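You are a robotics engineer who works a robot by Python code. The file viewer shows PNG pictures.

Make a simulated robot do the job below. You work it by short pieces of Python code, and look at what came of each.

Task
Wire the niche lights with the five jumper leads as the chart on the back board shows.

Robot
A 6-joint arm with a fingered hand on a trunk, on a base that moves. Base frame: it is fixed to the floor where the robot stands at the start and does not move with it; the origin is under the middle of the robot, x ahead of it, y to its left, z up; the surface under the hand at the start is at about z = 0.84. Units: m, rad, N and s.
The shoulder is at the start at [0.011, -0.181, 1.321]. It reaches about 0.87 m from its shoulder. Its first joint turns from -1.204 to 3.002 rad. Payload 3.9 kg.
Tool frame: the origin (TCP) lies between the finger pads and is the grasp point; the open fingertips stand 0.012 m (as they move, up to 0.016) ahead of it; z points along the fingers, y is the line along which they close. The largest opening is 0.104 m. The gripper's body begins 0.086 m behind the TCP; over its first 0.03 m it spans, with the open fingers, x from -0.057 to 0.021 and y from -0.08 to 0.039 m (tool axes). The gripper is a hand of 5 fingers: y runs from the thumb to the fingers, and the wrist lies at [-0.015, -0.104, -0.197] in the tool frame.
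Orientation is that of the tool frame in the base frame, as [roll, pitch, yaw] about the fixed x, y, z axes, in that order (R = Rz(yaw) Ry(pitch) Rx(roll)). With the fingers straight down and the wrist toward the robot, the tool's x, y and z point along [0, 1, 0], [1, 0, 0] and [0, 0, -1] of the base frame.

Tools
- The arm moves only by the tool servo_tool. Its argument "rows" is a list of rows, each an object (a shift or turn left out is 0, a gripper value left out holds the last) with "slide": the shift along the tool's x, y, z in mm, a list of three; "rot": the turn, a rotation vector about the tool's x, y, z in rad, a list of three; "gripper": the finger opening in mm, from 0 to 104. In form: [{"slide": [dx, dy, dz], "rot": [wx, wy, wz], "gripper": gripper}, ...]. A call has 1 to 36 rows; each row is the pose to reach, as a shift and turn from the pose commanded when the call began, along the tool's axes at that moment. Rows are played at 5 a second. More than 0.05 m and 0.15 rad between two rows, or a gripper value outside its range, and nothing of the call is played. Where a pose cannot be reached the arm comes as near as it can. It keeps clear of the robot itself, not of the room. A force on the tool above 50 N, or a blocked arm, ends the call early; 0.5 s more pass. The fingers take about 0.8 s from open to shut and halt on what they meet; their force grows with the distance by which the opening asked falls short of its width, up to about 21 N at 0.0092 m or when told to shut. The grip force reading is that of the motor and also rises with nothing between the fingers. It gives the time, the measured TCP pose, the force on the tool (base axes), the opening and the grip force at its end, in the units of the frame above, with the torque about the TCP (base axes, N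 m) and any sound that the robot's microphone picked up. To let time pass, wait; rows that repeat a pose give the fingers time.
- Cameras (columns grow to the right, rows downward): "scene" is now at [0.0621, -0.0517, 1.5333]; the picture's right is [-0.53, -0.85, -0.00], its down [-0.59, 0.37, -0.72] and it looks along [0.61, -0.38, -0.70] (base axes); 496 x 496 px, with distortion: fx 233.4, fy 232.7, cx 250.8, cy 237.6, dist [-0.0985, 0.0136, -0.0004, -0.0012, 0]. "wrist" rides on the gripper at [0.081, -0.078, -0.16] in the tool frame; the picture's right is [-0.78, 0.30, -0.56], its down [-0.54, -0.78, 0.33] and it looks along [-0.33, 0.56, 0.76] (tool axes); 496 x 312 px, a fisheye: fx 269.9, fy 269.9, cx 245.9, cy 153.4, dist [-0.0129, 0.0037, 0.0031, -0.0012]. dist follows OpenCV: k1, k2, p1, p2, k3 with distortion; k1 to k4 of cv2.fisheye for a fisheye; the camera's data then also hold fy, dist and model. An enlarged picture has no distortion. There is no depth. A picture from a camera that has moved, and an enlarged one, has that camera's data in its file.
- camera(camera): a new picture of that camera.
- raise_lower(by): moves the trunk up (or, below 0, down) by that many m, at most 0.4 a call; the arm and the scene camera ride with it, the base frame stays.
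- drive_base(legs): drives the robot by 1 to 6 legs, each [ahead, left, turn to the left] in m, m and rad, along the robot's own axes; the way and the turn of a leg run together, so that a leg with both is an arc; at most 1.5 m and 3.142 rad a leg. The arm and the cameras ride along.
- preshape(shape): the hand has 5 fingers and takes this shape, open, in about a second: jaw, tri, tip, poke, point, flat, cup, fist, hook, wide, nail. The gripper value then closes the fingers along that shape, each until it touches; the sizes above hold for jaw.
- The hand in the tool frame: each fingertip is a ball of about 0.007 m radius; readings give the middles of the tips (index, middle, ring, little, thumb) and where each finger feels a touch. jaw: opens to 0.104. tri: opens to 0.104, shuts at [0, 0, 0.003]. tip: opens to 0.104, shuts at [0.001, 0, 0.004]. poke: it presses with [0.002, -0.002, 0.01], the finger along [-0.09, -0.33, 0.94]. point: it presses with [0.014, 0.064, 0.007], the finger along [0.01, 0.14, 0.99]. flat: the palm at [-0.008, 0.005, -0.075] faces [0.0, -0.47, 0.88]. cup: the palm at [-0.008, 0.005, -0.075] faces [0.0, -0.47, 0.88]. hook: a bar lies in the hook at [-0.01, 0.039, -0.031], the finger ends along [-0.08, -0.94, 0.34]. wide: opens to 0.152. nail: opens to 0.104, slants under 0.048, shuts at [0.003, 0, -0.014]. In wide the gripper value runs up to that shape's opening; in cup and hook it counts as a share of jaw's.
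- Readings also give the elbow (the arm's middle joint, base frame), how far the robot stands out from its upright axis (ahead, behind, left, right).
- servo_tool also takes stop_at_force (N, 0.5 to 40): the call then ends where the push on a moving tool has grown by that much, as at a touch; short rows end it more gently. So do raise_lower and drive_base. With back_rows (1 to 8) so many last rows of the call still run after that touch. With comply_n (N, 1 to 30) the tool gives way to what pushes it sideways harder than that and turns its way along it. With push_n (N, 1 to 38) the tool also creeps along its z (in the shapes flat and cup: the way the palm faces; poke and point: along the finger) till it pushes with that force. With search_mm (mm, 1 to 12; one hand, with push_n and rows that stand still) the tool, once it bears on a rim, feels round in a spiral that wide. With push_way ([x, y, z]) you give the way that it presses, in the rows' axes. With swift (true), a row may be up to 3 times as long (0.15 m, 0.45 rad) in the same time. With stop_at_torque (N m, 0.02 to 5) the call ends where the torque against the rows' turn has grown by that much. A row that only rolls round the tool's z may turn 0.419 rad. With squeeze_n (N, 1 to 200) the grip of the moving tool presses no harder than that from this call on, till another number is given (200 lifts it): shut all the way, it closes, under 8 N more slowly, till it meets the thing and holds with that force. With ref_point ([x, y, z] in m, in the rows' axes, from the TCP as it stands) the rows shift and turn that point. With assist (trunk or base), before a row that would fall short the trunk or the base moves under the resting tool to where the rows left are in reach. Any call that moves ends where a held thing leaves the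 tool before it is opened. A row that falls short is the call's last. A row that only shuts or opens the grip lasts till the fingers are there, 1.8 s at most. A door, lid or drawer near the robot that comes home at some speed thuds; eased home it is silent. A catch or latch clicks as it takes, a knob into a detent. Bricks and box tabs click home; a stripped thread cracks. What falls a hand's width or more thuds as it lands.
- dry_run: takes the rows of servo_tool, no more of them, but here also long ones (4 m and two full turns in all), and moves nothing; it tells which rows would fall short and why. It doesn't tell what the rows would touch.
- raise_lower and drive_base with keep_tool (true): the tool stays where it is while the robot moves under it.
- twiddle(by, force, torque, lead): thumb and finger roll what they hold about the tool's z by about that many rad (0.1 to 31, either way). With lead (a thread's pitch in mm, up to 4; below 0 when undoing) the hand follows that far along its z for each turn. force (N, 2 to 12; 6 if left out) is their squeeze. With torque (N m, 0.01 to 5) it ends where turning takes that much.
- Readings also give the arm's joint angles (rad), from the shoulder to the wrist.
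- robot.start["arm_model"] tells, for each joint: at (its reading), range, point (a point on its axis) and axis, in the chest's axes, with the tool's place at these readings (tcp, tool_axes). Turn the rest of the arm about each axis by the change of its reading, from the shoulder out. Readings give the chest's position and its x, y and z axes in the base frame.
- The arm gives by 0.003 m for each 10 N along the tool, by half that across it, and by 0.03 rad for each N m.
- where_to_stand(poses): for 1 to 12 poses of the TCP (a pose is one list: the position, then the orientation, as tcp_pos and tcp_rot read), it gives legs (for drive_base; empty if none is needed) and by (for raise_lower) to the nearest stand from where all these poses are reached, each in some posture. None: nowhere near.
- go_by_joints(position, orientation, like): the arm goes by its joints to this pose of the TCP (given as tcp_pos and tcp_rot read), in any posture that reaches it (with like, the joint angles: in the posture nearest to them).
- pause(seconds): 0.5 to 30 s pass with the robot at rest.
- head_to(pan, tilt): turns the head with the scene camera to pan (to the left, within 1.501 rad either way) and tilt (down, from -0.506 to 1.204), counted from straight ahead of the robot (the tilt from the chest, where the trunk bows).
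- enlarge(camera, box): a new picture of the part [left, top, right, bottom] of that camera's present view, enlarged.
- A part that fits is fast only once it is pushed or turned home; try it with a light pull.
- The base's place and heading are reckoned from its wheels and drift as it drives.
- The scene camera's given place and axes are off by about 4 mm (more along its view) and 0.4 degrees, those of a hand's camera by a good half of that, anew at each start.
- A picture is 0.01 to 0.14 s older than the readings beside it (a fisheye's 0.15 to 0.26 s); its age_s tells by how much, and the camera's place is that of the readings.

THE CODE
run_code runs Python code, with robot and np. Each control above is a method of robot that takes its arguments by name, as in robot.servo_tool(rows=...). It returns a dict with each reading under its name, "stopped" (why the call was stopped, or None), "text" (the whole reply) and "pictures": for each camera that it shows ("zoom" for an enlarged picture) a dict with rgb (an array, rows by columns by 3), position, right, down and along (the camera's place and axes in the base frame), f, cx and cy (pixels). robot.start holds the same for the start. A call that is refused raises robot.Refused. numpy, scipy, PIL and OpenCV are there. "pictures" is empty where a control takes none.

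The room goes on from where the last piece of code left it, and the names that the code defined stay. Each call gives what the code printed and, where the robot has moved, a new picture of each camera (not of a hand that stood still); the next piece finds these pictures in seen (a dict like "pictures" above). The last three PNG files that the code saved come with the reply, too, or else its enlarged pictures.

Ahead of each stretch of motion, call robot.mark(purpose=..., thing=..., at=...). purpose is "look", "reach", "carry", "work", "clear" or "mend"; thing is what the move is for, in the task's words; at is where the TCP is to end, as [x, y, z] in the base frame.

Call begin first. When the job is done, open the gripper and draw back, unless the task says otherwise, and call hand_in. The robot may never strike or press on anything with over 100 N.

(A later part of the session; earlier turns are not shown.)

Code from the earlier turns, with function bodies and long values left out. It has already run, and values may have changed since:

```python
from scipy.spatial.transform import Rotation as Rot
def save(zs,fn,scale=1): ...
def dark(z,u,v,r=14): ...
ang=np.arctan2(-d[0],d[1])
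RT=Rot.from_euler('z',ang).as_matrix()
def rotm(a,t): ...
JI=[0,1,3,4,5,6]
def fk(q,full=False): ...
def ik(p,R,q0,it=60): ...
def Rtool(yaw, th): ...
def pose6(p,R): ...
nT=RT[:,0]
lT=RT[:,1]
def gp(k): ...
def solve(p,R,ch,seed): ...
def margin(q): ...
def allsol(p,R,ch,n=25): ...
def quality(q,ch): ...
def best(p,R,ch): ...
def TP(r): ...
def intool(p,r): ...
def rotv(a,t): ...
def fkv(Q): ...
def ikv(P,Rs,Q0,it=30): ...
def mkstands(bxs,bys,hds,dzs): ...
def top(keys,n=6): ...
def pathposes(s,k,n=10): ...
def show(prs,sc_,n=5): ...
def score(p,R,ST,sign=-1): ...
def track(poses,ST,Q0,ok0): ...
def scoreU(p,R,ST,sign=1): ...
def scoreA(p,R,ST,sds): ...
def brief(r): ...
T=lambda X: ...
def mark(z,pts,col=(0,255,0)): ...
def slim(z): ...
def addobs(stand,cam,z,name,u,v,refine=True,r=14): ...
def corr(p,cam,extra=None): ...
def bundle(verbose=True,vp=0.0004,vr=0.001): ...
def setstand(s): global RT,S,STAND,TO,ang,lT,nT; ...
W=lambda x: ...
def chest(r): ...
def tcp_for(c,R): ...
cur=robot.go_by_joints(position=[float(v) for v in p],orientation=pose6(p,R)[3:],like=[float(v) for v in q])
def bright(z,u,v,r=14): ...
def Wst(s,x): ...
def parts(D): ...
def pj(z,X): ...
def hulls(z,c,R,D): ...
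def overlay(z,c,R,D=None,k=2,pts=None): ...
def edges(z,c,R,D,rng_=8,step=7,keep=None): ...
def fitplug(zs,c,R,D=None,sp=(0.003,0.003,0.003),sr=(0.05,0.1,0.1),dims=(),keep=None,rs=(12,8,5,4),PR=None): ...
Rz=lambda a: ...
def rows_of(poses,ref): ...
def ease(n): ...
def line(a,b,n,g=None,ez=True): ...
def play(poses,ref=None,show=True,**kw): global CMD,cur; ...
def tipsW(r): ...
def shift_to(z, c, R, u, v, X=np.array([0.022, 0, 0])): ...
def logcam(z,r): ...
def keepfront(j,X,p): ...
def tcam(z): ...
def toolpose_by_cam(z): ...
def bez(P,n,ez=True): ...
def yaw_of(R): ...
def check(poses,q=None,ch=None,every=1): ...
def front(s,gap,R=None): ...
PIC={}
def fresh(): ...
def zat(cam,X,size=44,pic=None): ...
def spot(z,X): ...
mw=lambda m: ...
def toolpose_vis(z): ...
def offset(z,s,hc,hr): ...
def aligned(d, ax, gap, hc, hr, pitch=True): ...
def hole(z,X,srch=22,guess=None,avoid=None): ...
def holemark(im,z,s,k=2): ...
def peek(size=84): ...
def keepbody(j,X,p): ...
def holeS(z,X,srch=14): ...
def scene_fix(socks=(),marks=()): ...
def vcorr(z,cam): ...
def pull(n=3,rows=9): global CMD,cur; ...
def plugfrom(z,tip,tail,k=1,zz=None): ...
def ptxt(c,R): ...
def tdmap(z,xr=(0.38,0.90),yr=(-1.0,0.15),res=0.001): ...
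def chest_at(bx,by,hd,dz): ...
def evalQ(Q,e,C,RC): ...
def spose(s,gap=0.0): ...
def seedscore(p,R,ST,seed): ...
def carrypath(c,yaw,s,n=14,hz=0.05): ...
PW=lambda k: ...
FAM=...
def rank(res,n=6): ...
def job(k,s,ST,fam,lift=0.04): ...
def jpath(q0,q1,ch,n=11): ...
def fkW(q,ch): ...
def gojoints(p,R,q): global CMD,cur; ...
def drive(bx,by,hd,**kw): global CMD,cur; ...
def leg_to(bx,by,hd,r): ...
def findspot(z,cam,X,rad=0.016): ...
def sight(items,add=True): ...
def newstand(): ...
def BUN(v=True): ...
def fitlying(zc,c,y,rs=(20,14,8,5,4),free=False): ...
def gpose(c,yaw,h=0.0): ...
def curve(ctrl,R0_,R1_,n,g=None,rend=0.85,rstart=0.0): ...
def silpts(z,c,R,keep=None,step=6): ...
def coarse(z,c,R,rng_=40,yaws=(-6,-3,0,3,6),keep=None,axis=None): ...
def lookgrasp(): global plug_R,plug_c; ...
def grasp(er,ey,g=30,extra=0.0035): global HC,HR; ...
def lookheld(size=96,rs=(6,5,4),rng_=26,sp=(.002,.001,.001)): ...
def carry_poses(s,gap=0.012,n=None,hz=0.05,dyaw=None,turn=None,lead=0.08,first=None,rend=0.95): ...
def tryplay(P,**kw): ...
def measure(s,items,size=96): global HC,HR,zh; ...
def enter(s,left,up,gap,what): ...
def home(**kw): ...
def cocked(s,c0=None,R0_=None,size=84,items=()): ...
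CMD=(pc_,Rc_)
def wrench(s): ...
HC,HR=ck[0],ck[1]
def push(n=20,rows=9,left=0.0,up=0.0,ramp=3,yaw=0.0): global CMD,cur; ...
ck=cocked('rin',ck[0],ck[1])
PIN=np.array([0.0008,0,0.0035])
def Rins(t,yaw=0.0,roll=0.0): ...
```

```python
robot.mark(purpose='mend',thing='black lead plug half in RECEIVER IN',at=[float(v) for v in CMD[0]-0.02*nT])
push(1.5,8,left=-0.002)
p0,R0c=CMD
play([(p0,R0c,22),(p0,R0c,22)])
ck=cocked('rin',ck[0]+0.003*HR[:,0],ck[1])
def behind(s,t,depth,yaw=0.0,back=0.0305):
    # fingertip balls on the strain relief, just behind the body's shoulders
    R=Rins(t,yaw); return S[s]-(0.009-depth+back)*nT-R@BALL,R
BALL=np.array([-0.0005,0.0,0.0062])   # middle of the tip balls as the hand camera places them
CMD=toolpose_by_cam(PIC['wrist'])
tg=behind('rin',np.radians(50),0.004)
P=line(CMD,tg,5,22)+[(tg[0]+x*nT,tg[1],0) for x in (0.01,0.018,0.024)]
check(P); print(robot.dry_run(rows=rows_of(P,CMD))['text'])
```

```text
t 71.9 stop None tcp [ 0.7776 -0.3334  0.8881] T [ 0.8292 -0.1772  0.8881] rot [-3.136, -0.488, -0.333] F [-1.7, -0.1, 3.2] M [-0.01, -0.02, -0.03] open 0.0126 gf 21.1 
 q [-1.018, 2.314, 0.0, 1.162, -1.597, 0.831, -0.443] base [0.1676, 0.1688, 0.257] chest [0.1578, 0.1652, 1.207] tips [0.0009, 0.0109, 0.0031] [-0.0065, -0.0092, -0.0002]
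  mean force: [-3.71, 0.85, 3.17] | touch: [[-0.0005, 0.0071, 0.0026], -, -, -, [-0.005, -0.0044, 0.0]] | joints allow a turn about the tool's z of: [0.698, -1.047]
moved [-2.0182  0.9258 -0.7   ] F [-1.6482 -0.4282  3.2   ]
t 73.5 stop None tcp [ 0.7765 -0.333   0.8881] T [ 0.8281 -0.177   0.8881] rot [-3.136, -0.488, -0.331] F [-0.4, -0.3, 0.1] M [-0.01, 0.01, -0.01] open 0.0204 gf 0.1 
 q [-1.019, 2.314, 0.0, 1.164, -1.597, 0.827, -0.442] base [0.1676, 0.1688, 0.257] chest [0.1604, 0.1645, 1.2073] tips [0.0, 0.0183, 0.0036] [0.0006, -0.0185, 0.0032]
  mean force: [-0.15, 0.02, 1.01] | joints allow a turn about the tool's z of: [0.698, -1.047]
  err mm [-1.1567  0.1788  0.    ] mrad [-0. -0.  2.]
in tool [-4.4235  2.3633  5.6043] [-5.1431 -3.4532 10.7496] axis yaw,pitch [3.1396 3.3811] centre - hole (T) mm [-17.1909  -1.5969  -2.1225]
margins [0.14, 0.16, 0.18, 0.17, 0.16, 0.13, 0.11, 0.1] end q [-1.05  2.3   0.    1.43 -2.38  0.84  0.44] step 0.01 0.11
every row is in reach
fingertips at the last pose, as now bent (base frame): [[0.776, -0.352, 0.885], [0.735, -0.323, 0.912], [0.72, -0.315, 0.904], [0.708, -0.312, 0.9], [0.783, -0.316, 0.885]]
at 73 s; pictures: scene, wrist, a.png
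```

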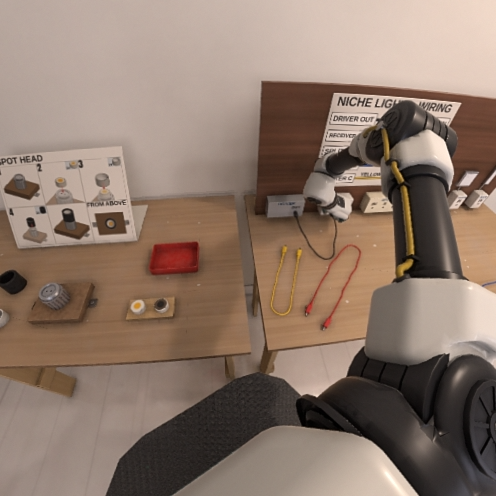

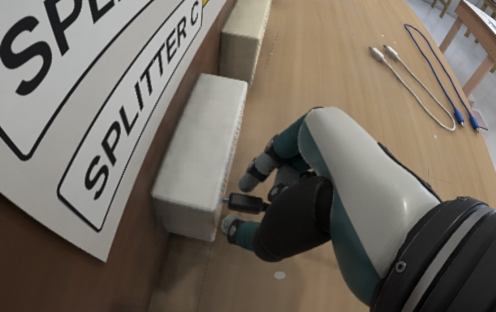

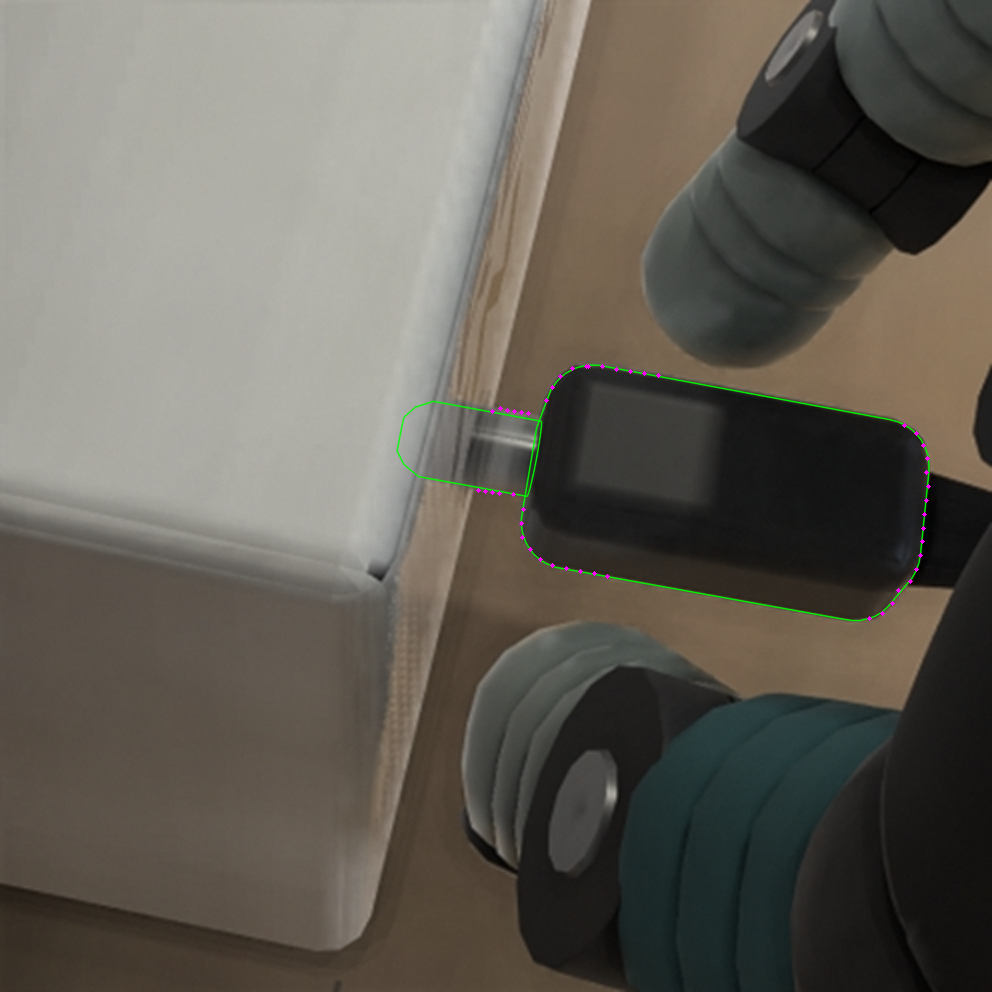

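```python
tg=behind('rin',np.radians(50),0.0045,back=0.0325)
P=line(CMD,tg,5,22)
play(P)
def lookhalf(s,depth=0.0045,size=90,items=()):
    fresh(); z=zat('wrist',S[s]-0.022*nT,size)
    if items: strip=sight([('wrist',n) for n in items]); BUN(False); zc=vcorr(z,'wrist'); p,R=toolpose_vis(z)
    else: zc=corr(z,'wrist'); p,R=toolpose_by_cam(z)
    kf=lambda j,X,p_:(j==1 and X[0]<0.0165) or (j==0 and X[0]>-0.006)
    c,Rr=coarse(zc,S[s]-(0.022-depth)*nT,RT,30,(-6,-3,0,3,6),kf)
    c,Rr,_,pts=fitplug(zc,c,Rr,sp=(.002,.002,.001),sr=(0.15,0.06,.08),rs=(6,5,4),keep=kf)
    ax=RT.T@Rr[:,0]; b=p+R@BALL
    print('plug centre - hole',RT.T@(c-S[s])*1000,'yaw,pitch',np.degrees([np.arctan2(ax[1],ax[0]),np.arcsin(ax[2])]),'balls - hole',RT.T@(b-S[s])*1000,'balls - plug',RT.T@(b-c)*1000)
    im=overlay(zc,c,Rr,pts=pts[0])
    if items: im=np.vstack([im[100:900],np.pad(strip,((0,0),(0,992-strip.shape[1]),(0,0)))])
    save(im,'a.png'); return RT.T@(b-S[s]),RT.T@(b-c)
bh,bp=lookhalf('rin',items=['rout','sin','A'])
zs=zat('scene',S['rin']-0.03*nT,30); save(overlay(vcorr(zs,'scene'),S['rin']-(0.013+0.0045)*nT,RT),'b.png')
```

```text
t 74.9 stop None tcp [ 0.7531 -0.3294  0.8866] T [ 0.8044 -0.178   0.8866] rot [3.141, -0.875, -0.197] F [-0.7, -0.2, 0.2] M [0.02, 0.01, 0.0] open 0.0204 gf 0.1 
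 q [-0.972, 2.246, 0.0, 1.567, -2.447, 0.944, 0.461] base [0.1676, 0.1688, 0.257] chest [0.16, 0.1645, 1.2073] tips [0.0, 0.0183, 0.0036] [0.0006, -0.0185, 0.0032]
  joints allow a turn about the tool's z of: [3.142, -0.349]
  err mm [ 1.3292 -0.3486  1.4543] mrad [-0.3823 -2.3351 -2.0449]
plug centre - hole [-17.2591  -0.5251  -0.1396] yaw,pitch [1.9408 2.7434] balls - hole [-36.5752   0.4046  -0.466 ] balls - plug [-19.3161   0.9298  -0.3264]
at 75 s; pictures: scene, wrist, a.png, b.png
```

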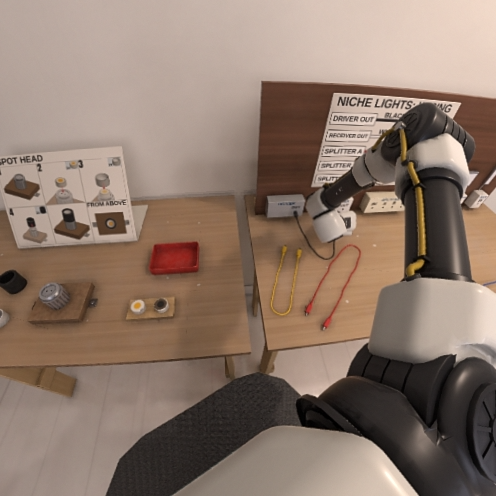

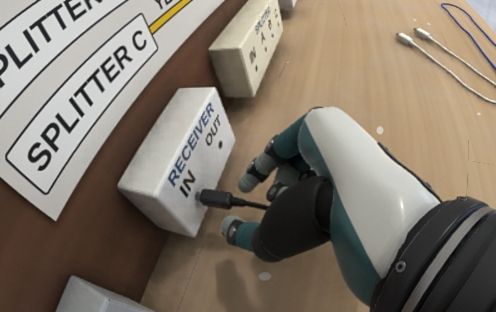

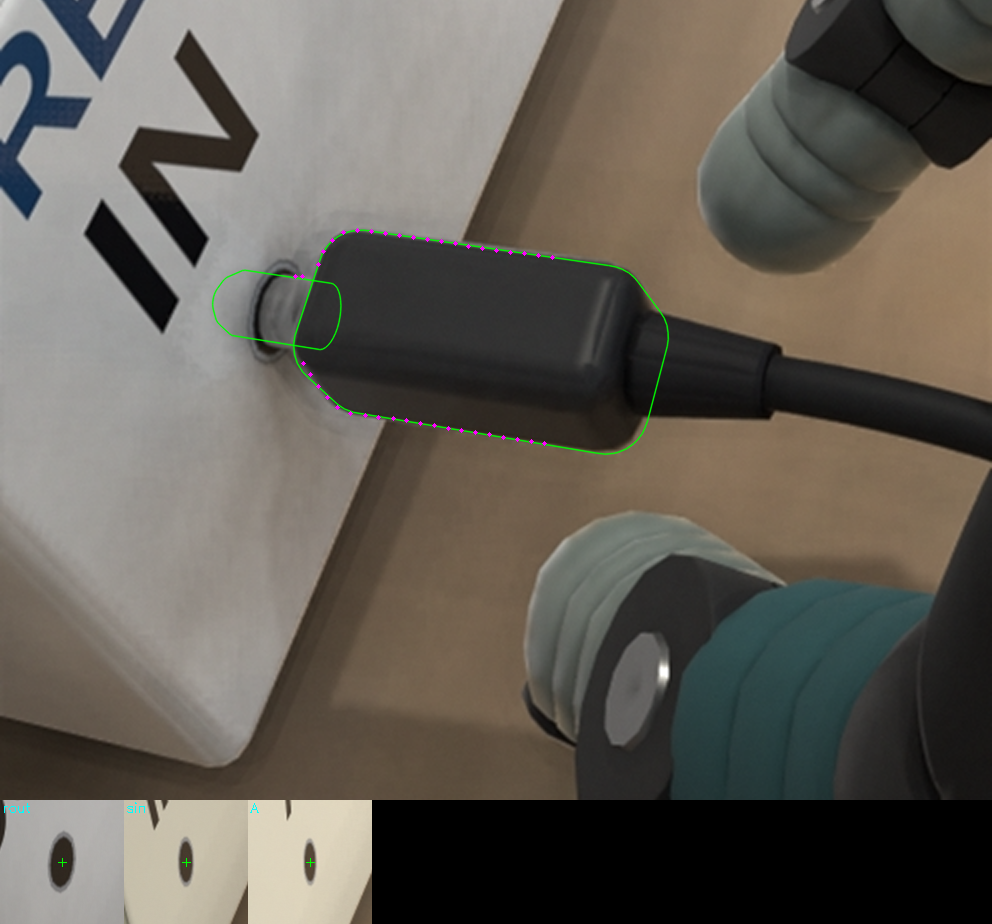

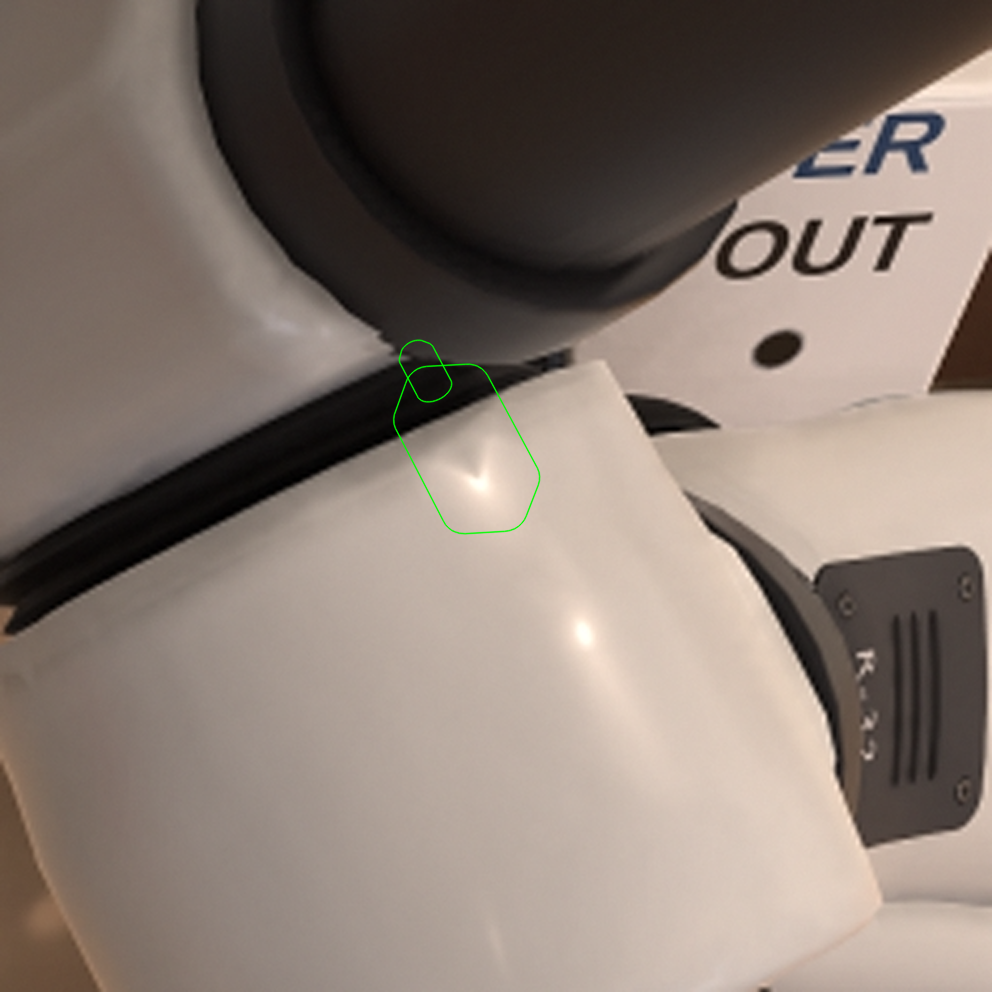

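```python
p0,R0c=CMD; p1=p0-np.array([0,0,0.0005])
play([(p1,R0c,0),(p1,R0c,0)]); wrench('rin')
bh,bp=lookhalf('rin')
```

```text
t 76.6 stop None tcp [ 0.7512 -0.3298  0.8865] T [ 0.8027 -0.1787  0.8865] rot [3.138, -0.875, -0.2] F [-1.6, 0.2, 1.0] M [0.01, -0.01, -0.05] open 0.0002 gf 5.3 
 q [-0.97, 2.244, 0.0, 1.569, -2.443, 0.948, 0.457] base [0.1676, 0.1688, 0.257] chest [0.1577, 0.1643, 1.2079] tips [0.0023, 0.0048, 0.0055] [-0.0002, -0.0097, 0.0033]
  touch: [[0.0014, 0.0014, 0.007], -, -, -, [-0.0011, -0.0052, 0.0053]] | joints allow a turn about the tool's z of: [3.142, -0.349]
  err mm [-0.4564 -1.1101  1.8543] mrad [-2.3102 -2.3313 -7.3453]
F [-1.6 -0.1  1. ] M about hole [ 0.011  0.034 -0.047]
plug centre - hole [-15.9031   1.0233  -0.0799] yaw,pitch [-2.5662  3.3553] balls - hole [-36.6986  -0.5244   0.0673] balls - plug [-20.7955  -1.5476   0.1472]
at 77 s; pictures: scene, wrist, a.png
```

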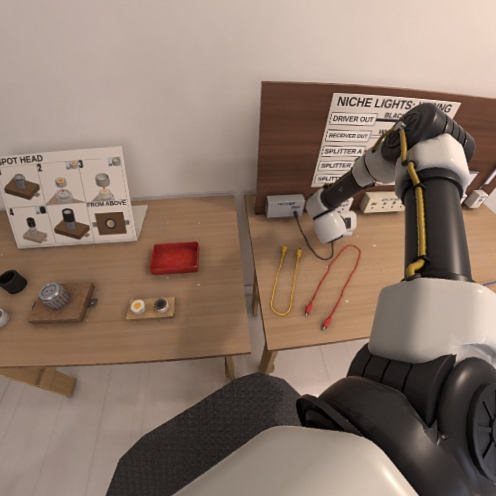

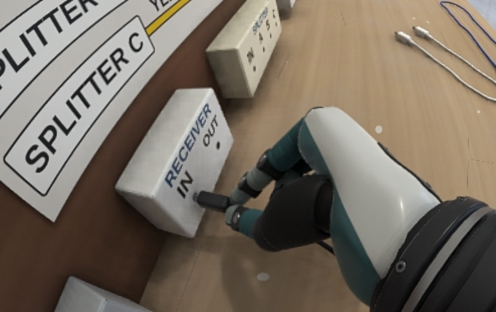

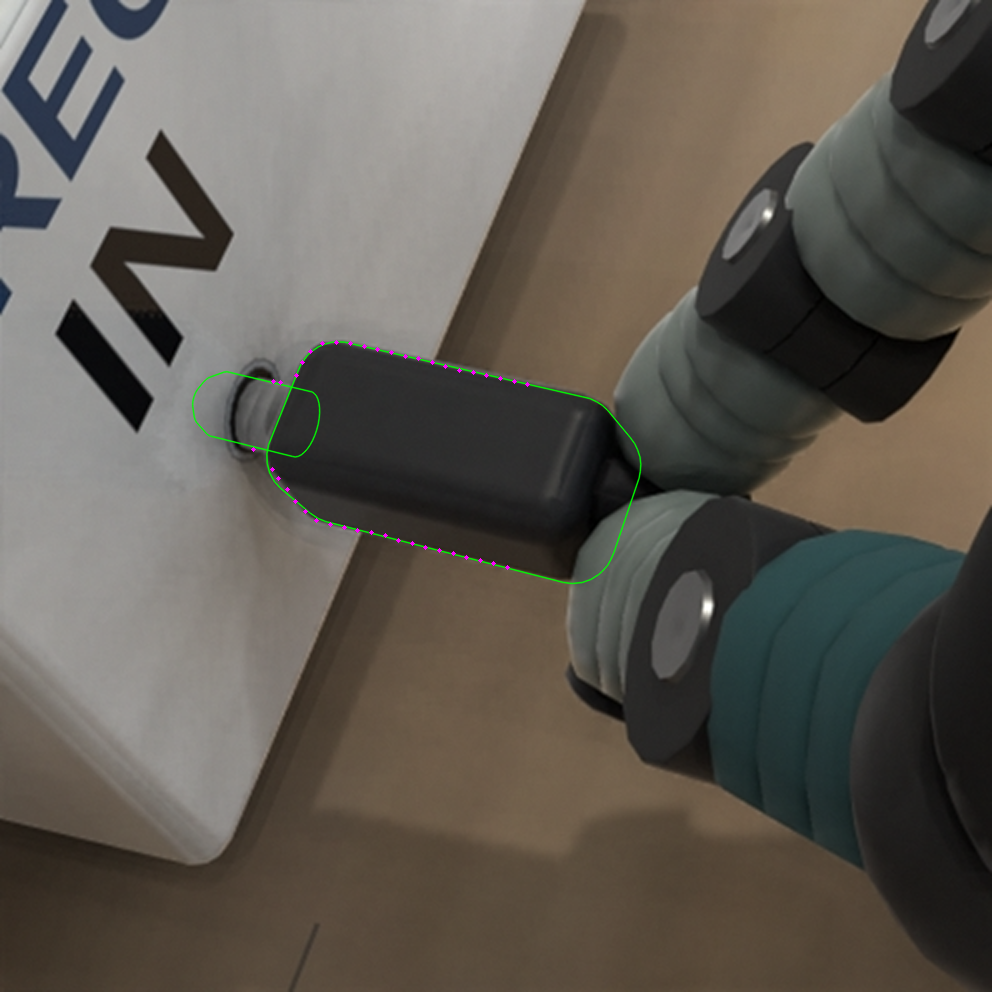

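```python
robot.mark(purpose='work',thing='black lead plug into RECEIVER IN',at=[float(v) for v in CMD[0]+0.006*nT])
ok=push(24,7,up=-0.001); wrench('rin')
bh,bp=lookhalf('rin',depth=0.009 if ok else 0.005)
```

```text
t 78.3 stop None tcp [ 0.7565 -0.3307  0.8847] T [ 0.8081 -0.1786  0.8847] rot [3.137, -0.867, -0.2] F [-23.7, 2.8, 2.8] M [0.04, 0.02, -0.06] open 0.0002 gf 5.2 
 q [-1.011, 2.274, 0.0, 1.518, -2.409, 0.906, 0.454] base [0.1674, 0.1688, 0.257] chest [0.1539, 0.1658, 1.2065] tips [0.0017, 0.0028, 0.0045] [-0.0013, -0.0106, 0.0043]
  mean force: [-20.07, 4.01, 2.86] | touch: [[0.003, 0.0017, 0.0055], -, -, -, [-0.0028, -0.0059, 0.0046]] | joints allow a turn about the tool's z of: [5.411, -0.524]
moved [ 5.3738  0.1491 -1.8   ] F [-23.7916  -1.8678   2.8   ]
F [-23.8  -1.9   2.8] M about hole [ 0.032  0.145 -0.009]
plug centre - hole [-15.9101   1.4392  -0.4721] yaw,pitch [-5.1309  2.3481] balls - hole [-33.2193  -1.2571  -1.3849] balls - plug [-17.3092  -2.6963  -0.9128]
at 78 s; pictures: scene, wrist, a.png
```

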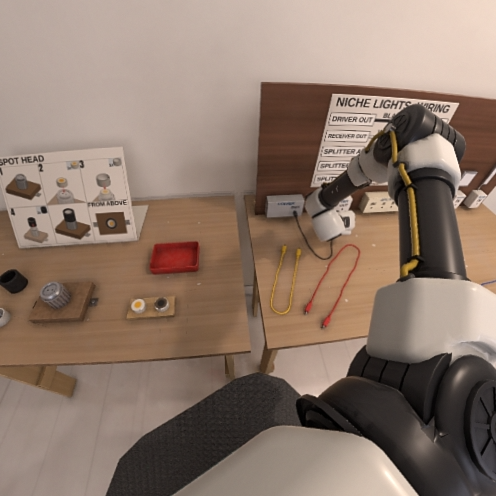

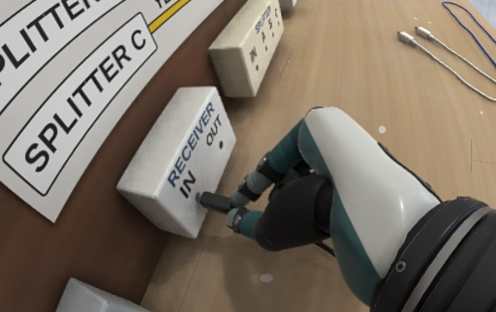

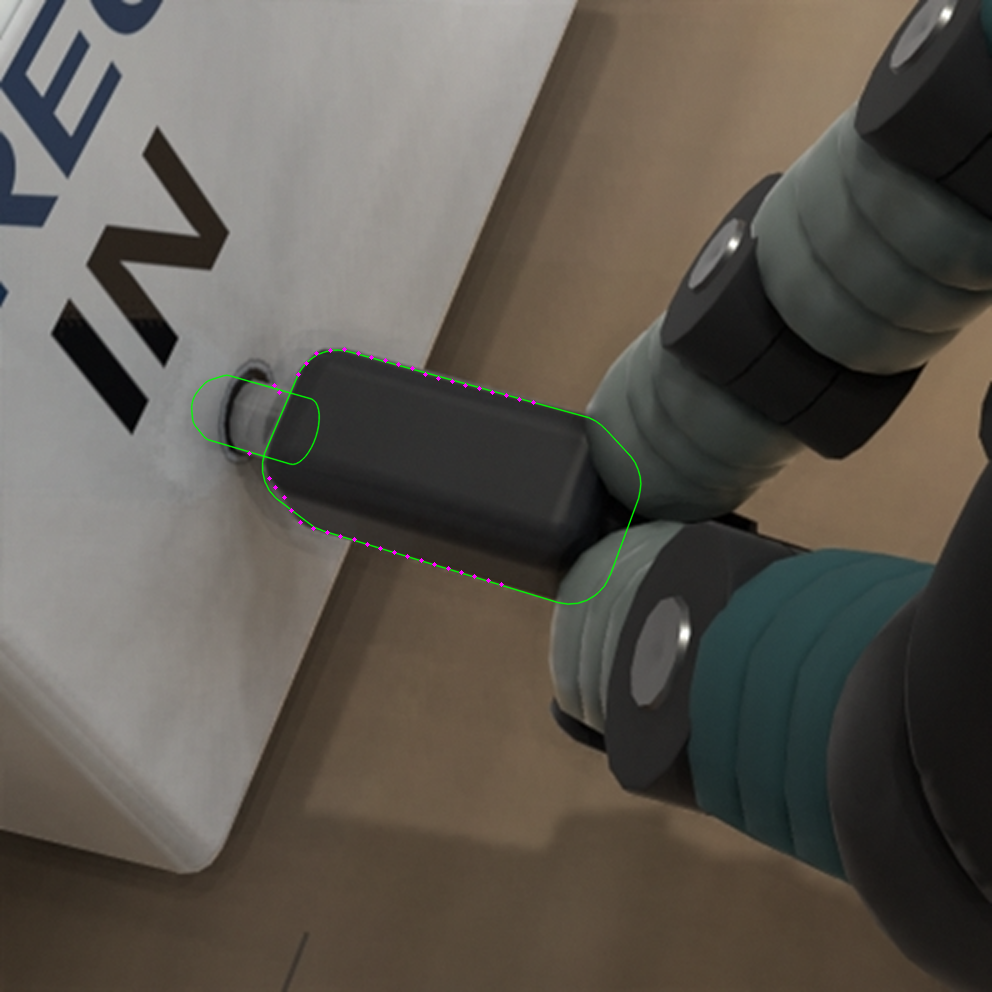

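```python
ok=push(22,8,left=-0.003,up=0.0022,ramp=6); wrench('rin')
bh,bp=lookhalf('rin',depth=0.009 if ok else 0.005)
```

```text
t 80.1 stop None tcp [ 0.7553 -0.3337  0.887 ] T [ 0.8075 -0.1817  0.887 ] rot [3.137, -0.867, -0.198] F [-19.9, 2.8, 2.2] M [0.0, 0.03, -0.04] open 0.0002 gf 5.0 
 q [-0.993, 2.258, 0.0, 1.524, -2.419, 0.908, 0.436] base [0.1676, 0.1688, 0.257] chest [0.1538, 0.1663, 1.2073] tips [0.0017, 0.0028, 0.0045] [-0.0044, -0.0108, 0.0024]
  mean force: [-19.49, 3.21, 2.56] | touch: [[0.0028, 0.0007, 0.0059], -, -, -, [-0.0033, -0.0065, 0.0048]] | joints allow a turn about the tool's z of: [3.665, -0.524]
moved [-0.593  -3.1762  2.3   ] F [-20.0643  -1.128    2.2   ]
F [-20.1  -1.1   2.2] M about hole [-0.013  0.077 -0.077]
plug centre - hole [-14.8446   0.2321   0.4598] yaw,pitch [0.1428 3.2806] balls - hole [-31.499   -3.4471   0.8089] balls - plug [-16.6544  -3.6791   0.3491]
at 80 s; pictures: scene, wrist, a.png
```

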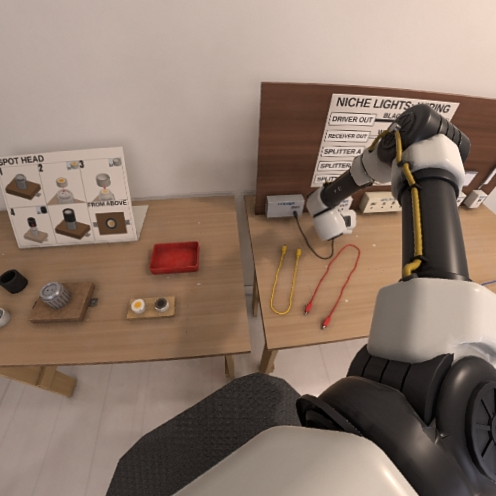

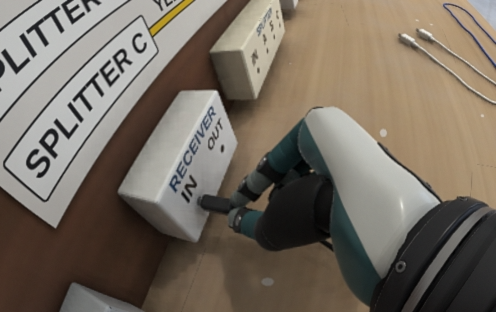

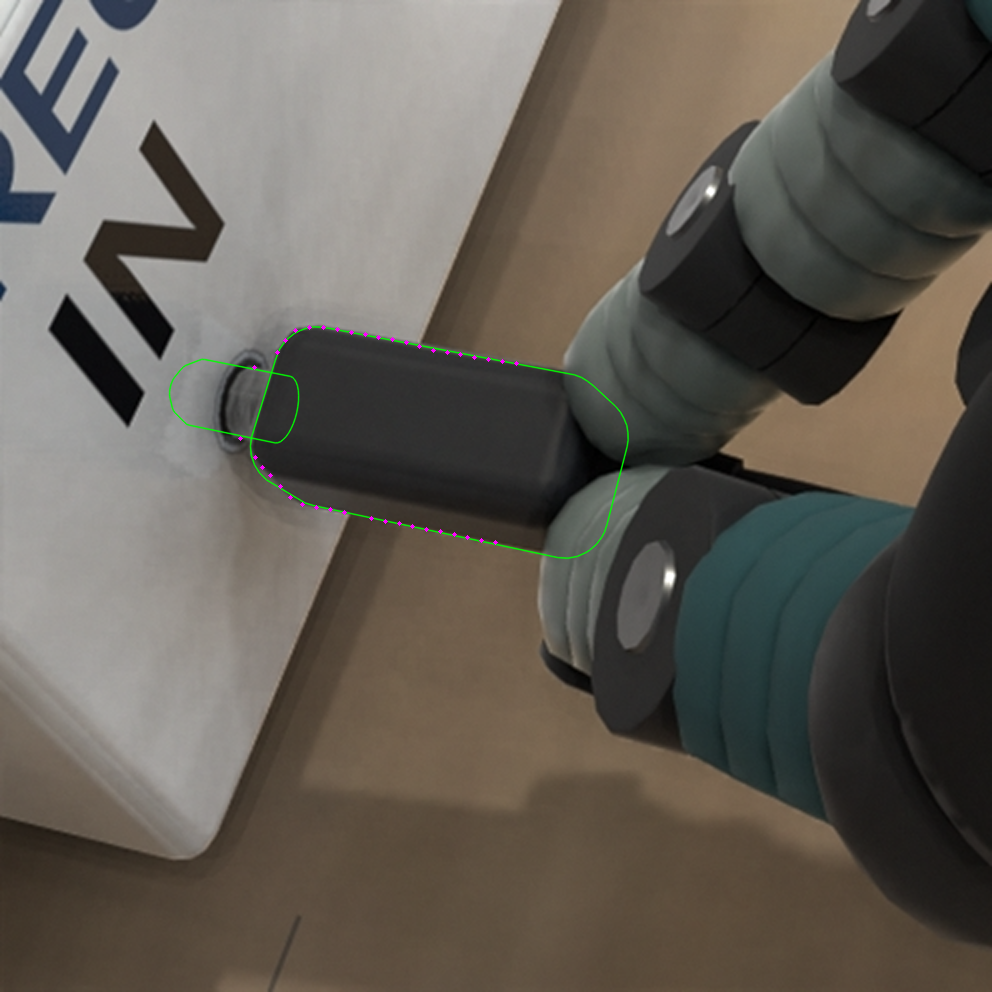

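```python
ok=push(30,6,left=0.0005,up=0.001,ramp=4); wrench('rin')
bh,bp=lookhalf('rin',depth=0.009 if ok else 0.006)
```

```text
t 81.7 stop None tcp [ 0.7597 -0.3339  0.8885] T [ 0.8119 -0.1811  0.8885] rot [3.141, -0.865, -0.202] F [-28.4, 4.0, 4.5] M [0.06, 0.02, -0.05] open 0.0002 gf 5.2 
 q [-1.004, 2.271, 0.0, 1.497, -2.393, 0.892, 0.426] base [0.1675, 0.1688, 0.257] chest [0.1538, 0.1658, 1.206] tips [0.0017, 0.0028, 0.0045] [-0.0044, -0.0108, 0.0024]
  mean force: [-27.45, 3.65, 3.36] | touch: [[0.0025, 0.0018, 0.0064], -, -, -, [-0.0037, -0.006, 0.0049]] | joints allow a turn about the tool's z of: [5.061, -0.524] | heard: snap
moved [4.3547 0.6605 1.5   ] F [-28.6353  -1.6058   4.5   ]
F [-28.6  -1.6   4.5] M about hole [ 0.045  0.09  -0.091]
plug centre - hole [-13.3669  -1.3151  -0.3941] yaw,pitch [0.8447 1.3725] balls - hole [-30.6948  -4.1009   2.5208] balls - plug [-17.3279  -2.7858   2.915 ]
at 82 s; pictures: scene, wrist, a.png
```

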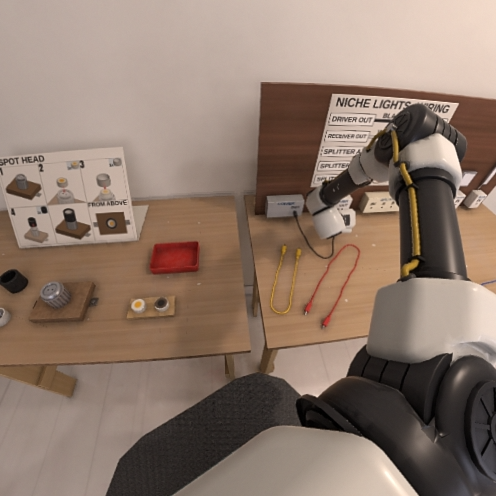

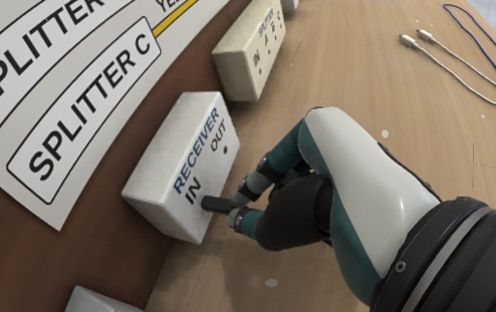

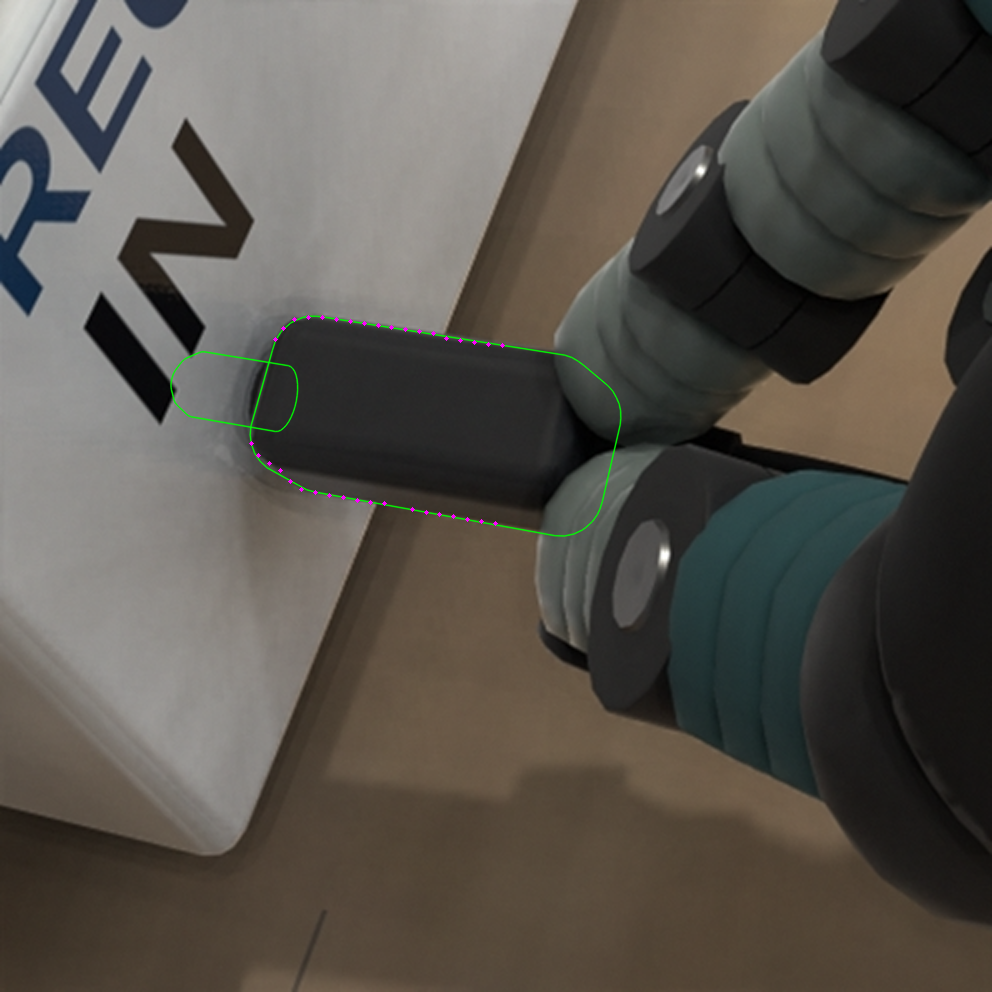

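```python
pull(2.0,9)
bh,bp=lookhalf('rin',depth=0.009)
```

```text
t 84.1 stop None tcp [ 0.7479 -0.3307  0.8892] T [ 0.7997 -0.1802  0.8892] rot [3.133, -0.876, -0.188] F [0.2, 0.7, 1.7] M [-0.03, 0.0, 0.03] open 0.0002 gf 8.9 
 q [-0.953, 2.224, 0.0, 1.585, -2.468, 0.962, 0.449] base [0.1675, 0.1688, 0.257] chest [0.1587, 0.1644, 1.2064] tips [0.0024, -0.0004, 0.0039] [-0.0001, -0.0056, 0.0026]
  mean force: [-3.75, 0.77, 2.03] | joints allow a turn about the tool's z of: [2.967, -0.349]
moved [-12.1972   0.8414   0.7   ] F [0.0599 0.7255 1.7   ]
plug centre - hole [-12.7195  -0.2077  -0.501 ] yaw,pitch [-2.0081  0.3543] balls - hole [-40.0926  -2.3579   2.8851] balls - plug [-27.3731  -2.1502   3.3861]
at 84 s; pictures: scene, wrist, a.png
```

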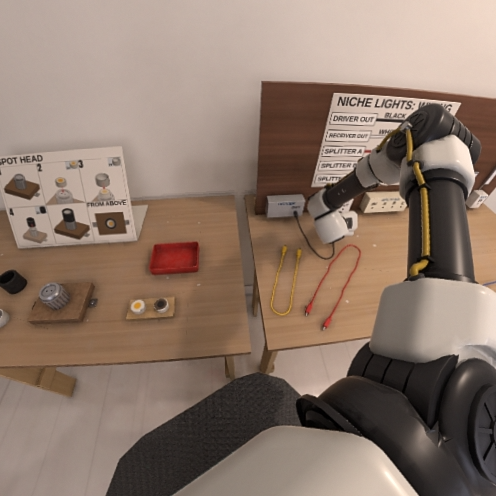

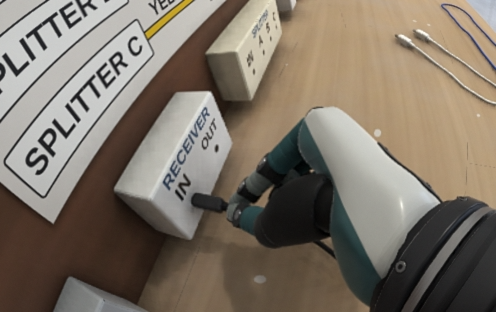

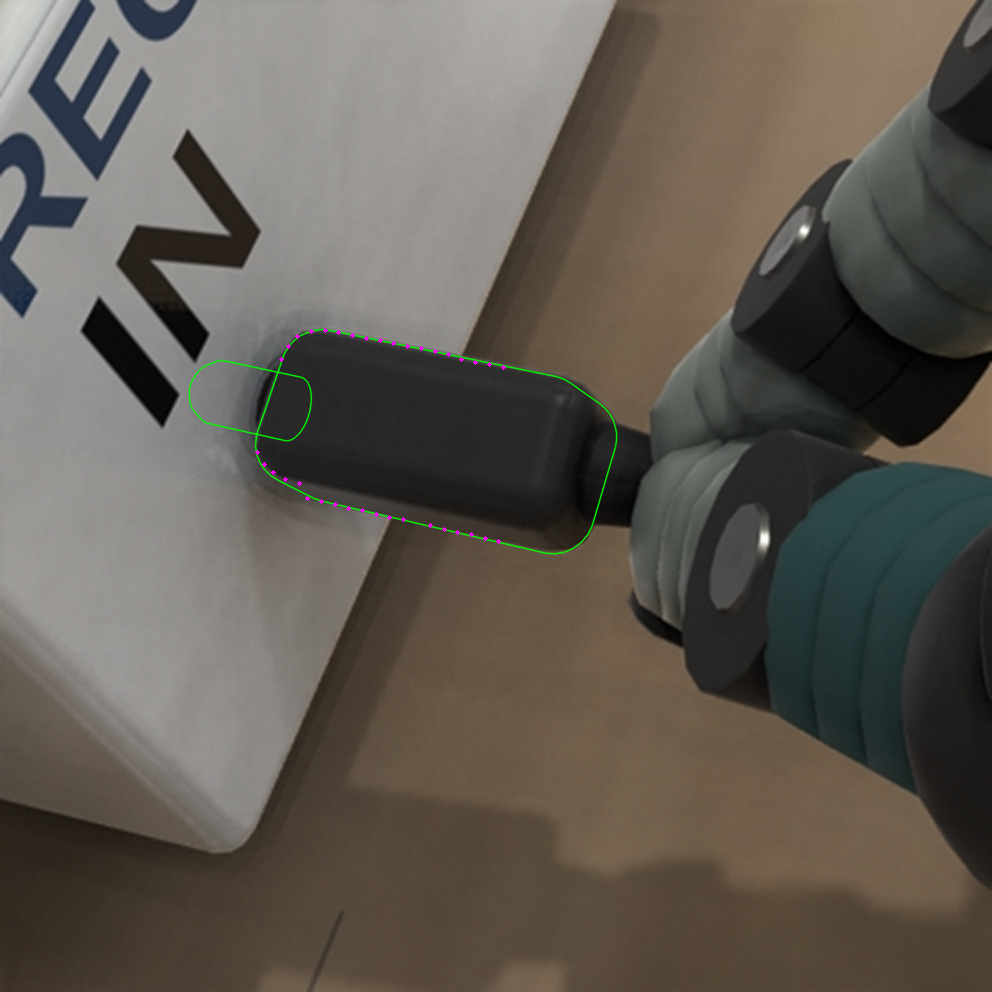

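```python
def job(k,s,ST,fam,lift=0.04,flat=True,yaw=None):
    c,y=PW(k); y=y if yaw is None else ang+np.radians(yaw)
    m0,Q0=seedscore(*gpose(c,y),ST,FAM[fam])
    m1,_=track([gpose(c,y,lift/2),gpose(c,y,lift)],ST,Q0,m0)
    m,Q=track(carrypath(c,y,s),ST,Q0,m1)
    if flat: m,_=track([behind(s,np.radians(40),0.004),behind(s,np.radians(50),0.004),behind(s,np.radians(50),0.02)],ST,Q,m)
    return m,Q0,Q
ST=mkstands([0.10,0.12,0.14],np.arange(-0.1,0.25,0.025),[0,5,10,15,20,26],[-0.112])
r1=job('w1','sin',ST,'front'); r2=job('w2','rout',ST,'front'); r2b=job('w2','rout',ST,'front',yaw=-72); r3=job('r2','A',ST,'left'); r4=job('r1','A',ST,'left')
print('w1,w2');rank([r1,r2]);print('w1,w2 turned');rank([r1,r2b]);print('with r2');rank([r1,r2,r3]);print('r2');rank([r3]);print('r1');rank([r4])
```

```text
w1,w2
    [ 0.12   0.075  0.    -0.112] 0.26 (array([ 0.8,  0.4,  0.7, -0.5, -1.6,  2.3]), array([ 1.1,  0.2,  0.5, -0.6, -1.1,  1.8])) (array([ 0.7,  0.5,  0.9, -0.4, -1.6,  2.3]), array([ 1. , -0. ,  0.7, -0.7, -1.2,  1.9]))
    [ 0.1    0.15  15.    -0.112] 0.23 (array([ 0.8,  0.8,  0.5, -0.2, -1.4,  2.4]), array([ 1. ,  0.6,  0.5, -0.3, -1. ,  1.7])) (array([ 0.6,  0.9,  0.7, -0.1, -1.5,  2.4]), array([ 0.8,  0.4,  0.9, -0.4, -1.3,  1.8]))
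    [ 0.14   0.2   15.    -0.112] 0.22 (array([ 0.6,  0.9,  0.5, -0.1, -1.4,  2.3]), array([ 0.8,  0.7,  0.8, -0.1, -1.1,  1.7])) (array([ 0.5,  1. ,  0.7,  0.1, -1.4,  2.4]), array([ 0.7,  0.5,  1.1, -0.2, -1.4,  1.8]))
    [ 0.12   0.05   0.    -0.112] 0.21 (array([ 0.8,  0.4,  0.8, -0.5, -1.7,  2.4]), array([ 1. ,  0.1,  0.6, -0.6, -1.1,  1.8])) (array([ 0.7,  0.4,  1. , -0.4, -1.7,  2.3]), array([ 1. , -0.1,  0.7, -0.8, -1.3,  1.9]))
    [ 0.1    0.125 10.    -0.112] 0.21 (array([ 0.8,  0.6,  0.6, -0.3, -1.5,  2.4]), array([ 1.1,  0.4,  0.5, -0.4, -1. ,  1.8])) (array([ 0.7,  0.7,  0.7, -0.2, -1.5,  2.4]), array([ 0.9,  0.2,  0.8, -0.5, -1.3,  1.8]))
    [ 0.1    0.05   5.    -0.112] 0.2 (array([ 0.8,  0.4,  0.8, -0.5, -1.7,  2.4]), array([ 1.1,  0.2,  0.5, -0.6, -1.1,  1.8])) (array([ 0.6,  0.5,  1. , -0.3, -1.7,  2.4]), array([ 1. ,  0. ,  0.7, -0.7, -1.3,  1.9]))
w1,w2 turned
    [ 0.1    0.05   5.    -0.112] 0.17 (array([ 0.8,  0.4,  0.8, -0.5, -1.7,  2.4]), array([ 1.1,  0.2,  0.5, -0.6, -1.1,  1.8])) (array([ 1. ,  0.5,  0.4, -0.5, -1.7,  2.7]), array([ 1. ,  0. ,  0.7, -0.7, -1.3,  1.9]))
    [ 0.12   0.05   0.    -0.112] 0.17 (array([ 0.8,  0.4,  0.8, -0.5, -1.7,  2.4]), array([ 1. ,  0.1,  0.6, -0.6, -1.1,  1.8])) (array([ 1. ,  0.4,  0.5, -0.5, -1.7,  2.6]), array([ 1. , -0.1,  0.7, -0.8, -1.3,  1.9]))
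    [ 0.1   -0.     0.    -0.112] 0.1 (array([ 0.8,  0.3,  0.8, -0.6, -1.7,  2.4]), array([ 1.1,  0. ,  0.4, -0.7, -1.1,  1.9])) (array([ 1. ,  0.3,  0.5, -0.5, -1.8,  2.7]), array([ 1.1, -0.1,  0.4, -0.8, -1.2,  2.1]))
    [ 0.1    0.025  5.    -0.112] 0.1 (array([ 0.7,  0.4,  0.9, -0.5, -1.7,  2.4]), array([ 1. ,  0.2,  0.6, -0.6, -1.1,  1.8])) (array([ 0.9,  0.5,  0.6, -0.4, -1.8,  2.7]), array([ 1. , -0. ,  0.6, -0.7, -1.3,  2. ]))
    [ 0.12   0.025  0.    -0.112] 0.09 (array([ 0.8,  0.3,  0.9, -0.5, -1.7,  2.4]), array([ 1. ,  0.1,  0.6, -0.6, -1.2,  1.8])) (array([ 0.9,  0.4,  0.6, -0.5, -1.8,  2.6]), array([ 1. , -0.1,  0.7, -0.8, -1.3,  1.9]))
    [ 0.1    0.025  0.    -0.112] 0.07 (array([ 0.9,  0.3,  0.7, -0.6, -1.7,  2.4]), array([ 1.2,  0.1,  0.3, -0.7, -1. ,  1.9])) (array([ 1.1,  0.3,  0.4, -0.5, -1.7,  2.7]), array([ 1.1, -0.1,  0.4, -0.8, -1.2,  2. ]))
with r2
    [ 0.1    0.025  5.    -0.112] 0.12 (array([ 0.7,  0.4,  0.9, -0.5, -1.7,  2.4]), array([ 1. ,  0.2,  0.6, -0.6, -1.1,  1.8])) (array([ 0.6,  0.5,  1. , -0.4, -1.8,  2.4]), array([ 1. , -0. ,  0.6, -0.7, -1.3,  2. ]))
    [ 0.12   0.05   0.    -0.112] 0.12 (array([ 0.8,  0.4,  0.8, -0.5, -1.7,  2.4]), array([ 1. ,  0.1,  0.6, -0.6, -1.1,  1.8])) (array([ 0.7,  0.4,  1. , -0.4, -1.7,  2.3]), array([ 1. , -0.1,  0.7, -0.8, -1.3,  1.9]))
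    [ 0.1    0.05   5.    -0.112] 0.08 (array([ 0.8,  0.4,  0.8, -0.5, -1.7,  2.4]), array([ 1.1,  0.2,  0.5, -0.6, -1.1,  1.8])) (array([ 0.6,  0.5,  1. , -0.3, -1.7,  2.4]), array([ 1. ,  0. ,  0.7, -0.7, -1.3,  1.9]))
    [ 0.1   -0.     5.    -0.112] 0.06 (array([ 0.7,  0.4,  0.9, -0.5, -1.8,  2.4]), array([ 1. ,  0.1,  0.6, -0.6, -1.2,  1.9])) (array([ 0.6,  0.5,  1.1, -0.4, -1.8,  2.4]), array([ 1. , -0.1,  0.6, -0.8, -1.3,  2. ]))
    [ 0.12   0.075  0.    -0.112] 0.01 (array([ 0.8,  0.4,  0.7, -0.5, -1.6,  2.3]), array([ 1.1,  0.2,  0.5, -0.6, -1.1,  1.8])) (array([ 0.7,  0.5,  0.9, -0.4, -1.6,  2.3]), array([ 1. , -0. ,  0.7, -0.7, -1.2,  1.9]))
    [ 0.12   0.025  0.    -0.112] 0.0 (array([ 0.8,  0.3,  0.9, -0.5, -1.7,  2.4]), array([ 1. ,  0.1,  0.6, -0.6, -1.2,  1.8])) (array([ 0.6,  0.4,  1.1, -0.5, -1.8,  2.3]), array([ 1. , -0.1,  0.7, -0.8, -1.3,  1.9]))
r2
    [ 0.1    0.025  5.    -0.112] 0.12 (array([ 0.1,  0.2,  2.3,  0.9, -1.8, -0.1]), array([ 1.1,  0.2,  0.5, -0.6, -1.1,  1.8]))
    [ 0.12   0.05   0.    -0.112] 0.12 (array([ 0.1,  0.2,  2.3,  1. , -1.8, -0.1]), array([ 1.1,  0.2,  0.4, -0.6, -1. ,  1.8]))
    [ 0.14   0.1    0.    -0.112] 0.1 (array([-0. ,  0.5,  2.3,  1.2, -1.5, -0. ]), array([ 1.1,  0.3,  0.5, -0.5, -1. ,  1.7]))
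    [ 0.12   0.075  5.    -0.112] 0.09 (array([-0.1,  0.6,  2.3,  1.2, -1.5,  0. ]), array([ 1. ,  0.3,  0.6, -0.5, -1.1,  1.7]))
    [ 0.1    0.05  10.    -0.112] 0.09 (array([-0.1,  0.6,  2.3,  1.2, -1.4,  0.1]), array([ 1. ,  0.4,  0.6, -0.4, -1.1,  1.8]))
    [ 0.1    0.05   5.    -0.112] 0.08 (array([ 0. ,  0.4,  2.3,  1.1, -1.7, -0. ]), array([ 1.1,  0.3,  0.3, -0.6, -1. ,  1.8]))
r1
    [ 0.1    0.075 10.    -0.112] 0.23 (array([ 0.1,  0.4,  2.1,  1.2, -1.7, -0.1]), array([ 1. ,  0.4,  0.5, -0.4, -1. ,  1.8]))
    [ 0.1    0.05  10.    -0.112] 0.22 (array([ 0.2,  0.3,  2.1,  1.1, -1.7, -0.1]), array([ 1. ,  0.4,  0.6, -0.4, -1.1,  1.8]))
    [ 0.12   0.1    5.    -0.112] 0.17 (array([ 0.2,  0.4,  2.1,  1.2, -1.7, -0.1]), array([ 1.1,  0.4,  0.4, -0.5, -1. ,  1.7]))
    [ 0.14   0.1    5.    -0.112] 0.17 (array([ 0.1,  0.4,  2.2,  1.2, -1.7, -0.1]), array([ 0.9,  0.4,  0.7, -0.4, -1.1,  1.7]))
    [ 0.1    0.025 15.    -0.112] 0.17 (array([ 0.1,  0.3,  2.2,  1.1, -1.6, -0. ]), array([ 0.9,  0.5,  0.8, -0.4, -1.2,  1.8]))
    [ 0.1   -0.    15.    -0.112] 0.17 (array([ 0.1,  0.2,  2.2,  0.9, -1.7, -0.1]), array([ 0.8,  0.4,  0.9, -0.4, -1.3,  1.8]))
at 84 s; pictures: none, as the robot has not moved
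```

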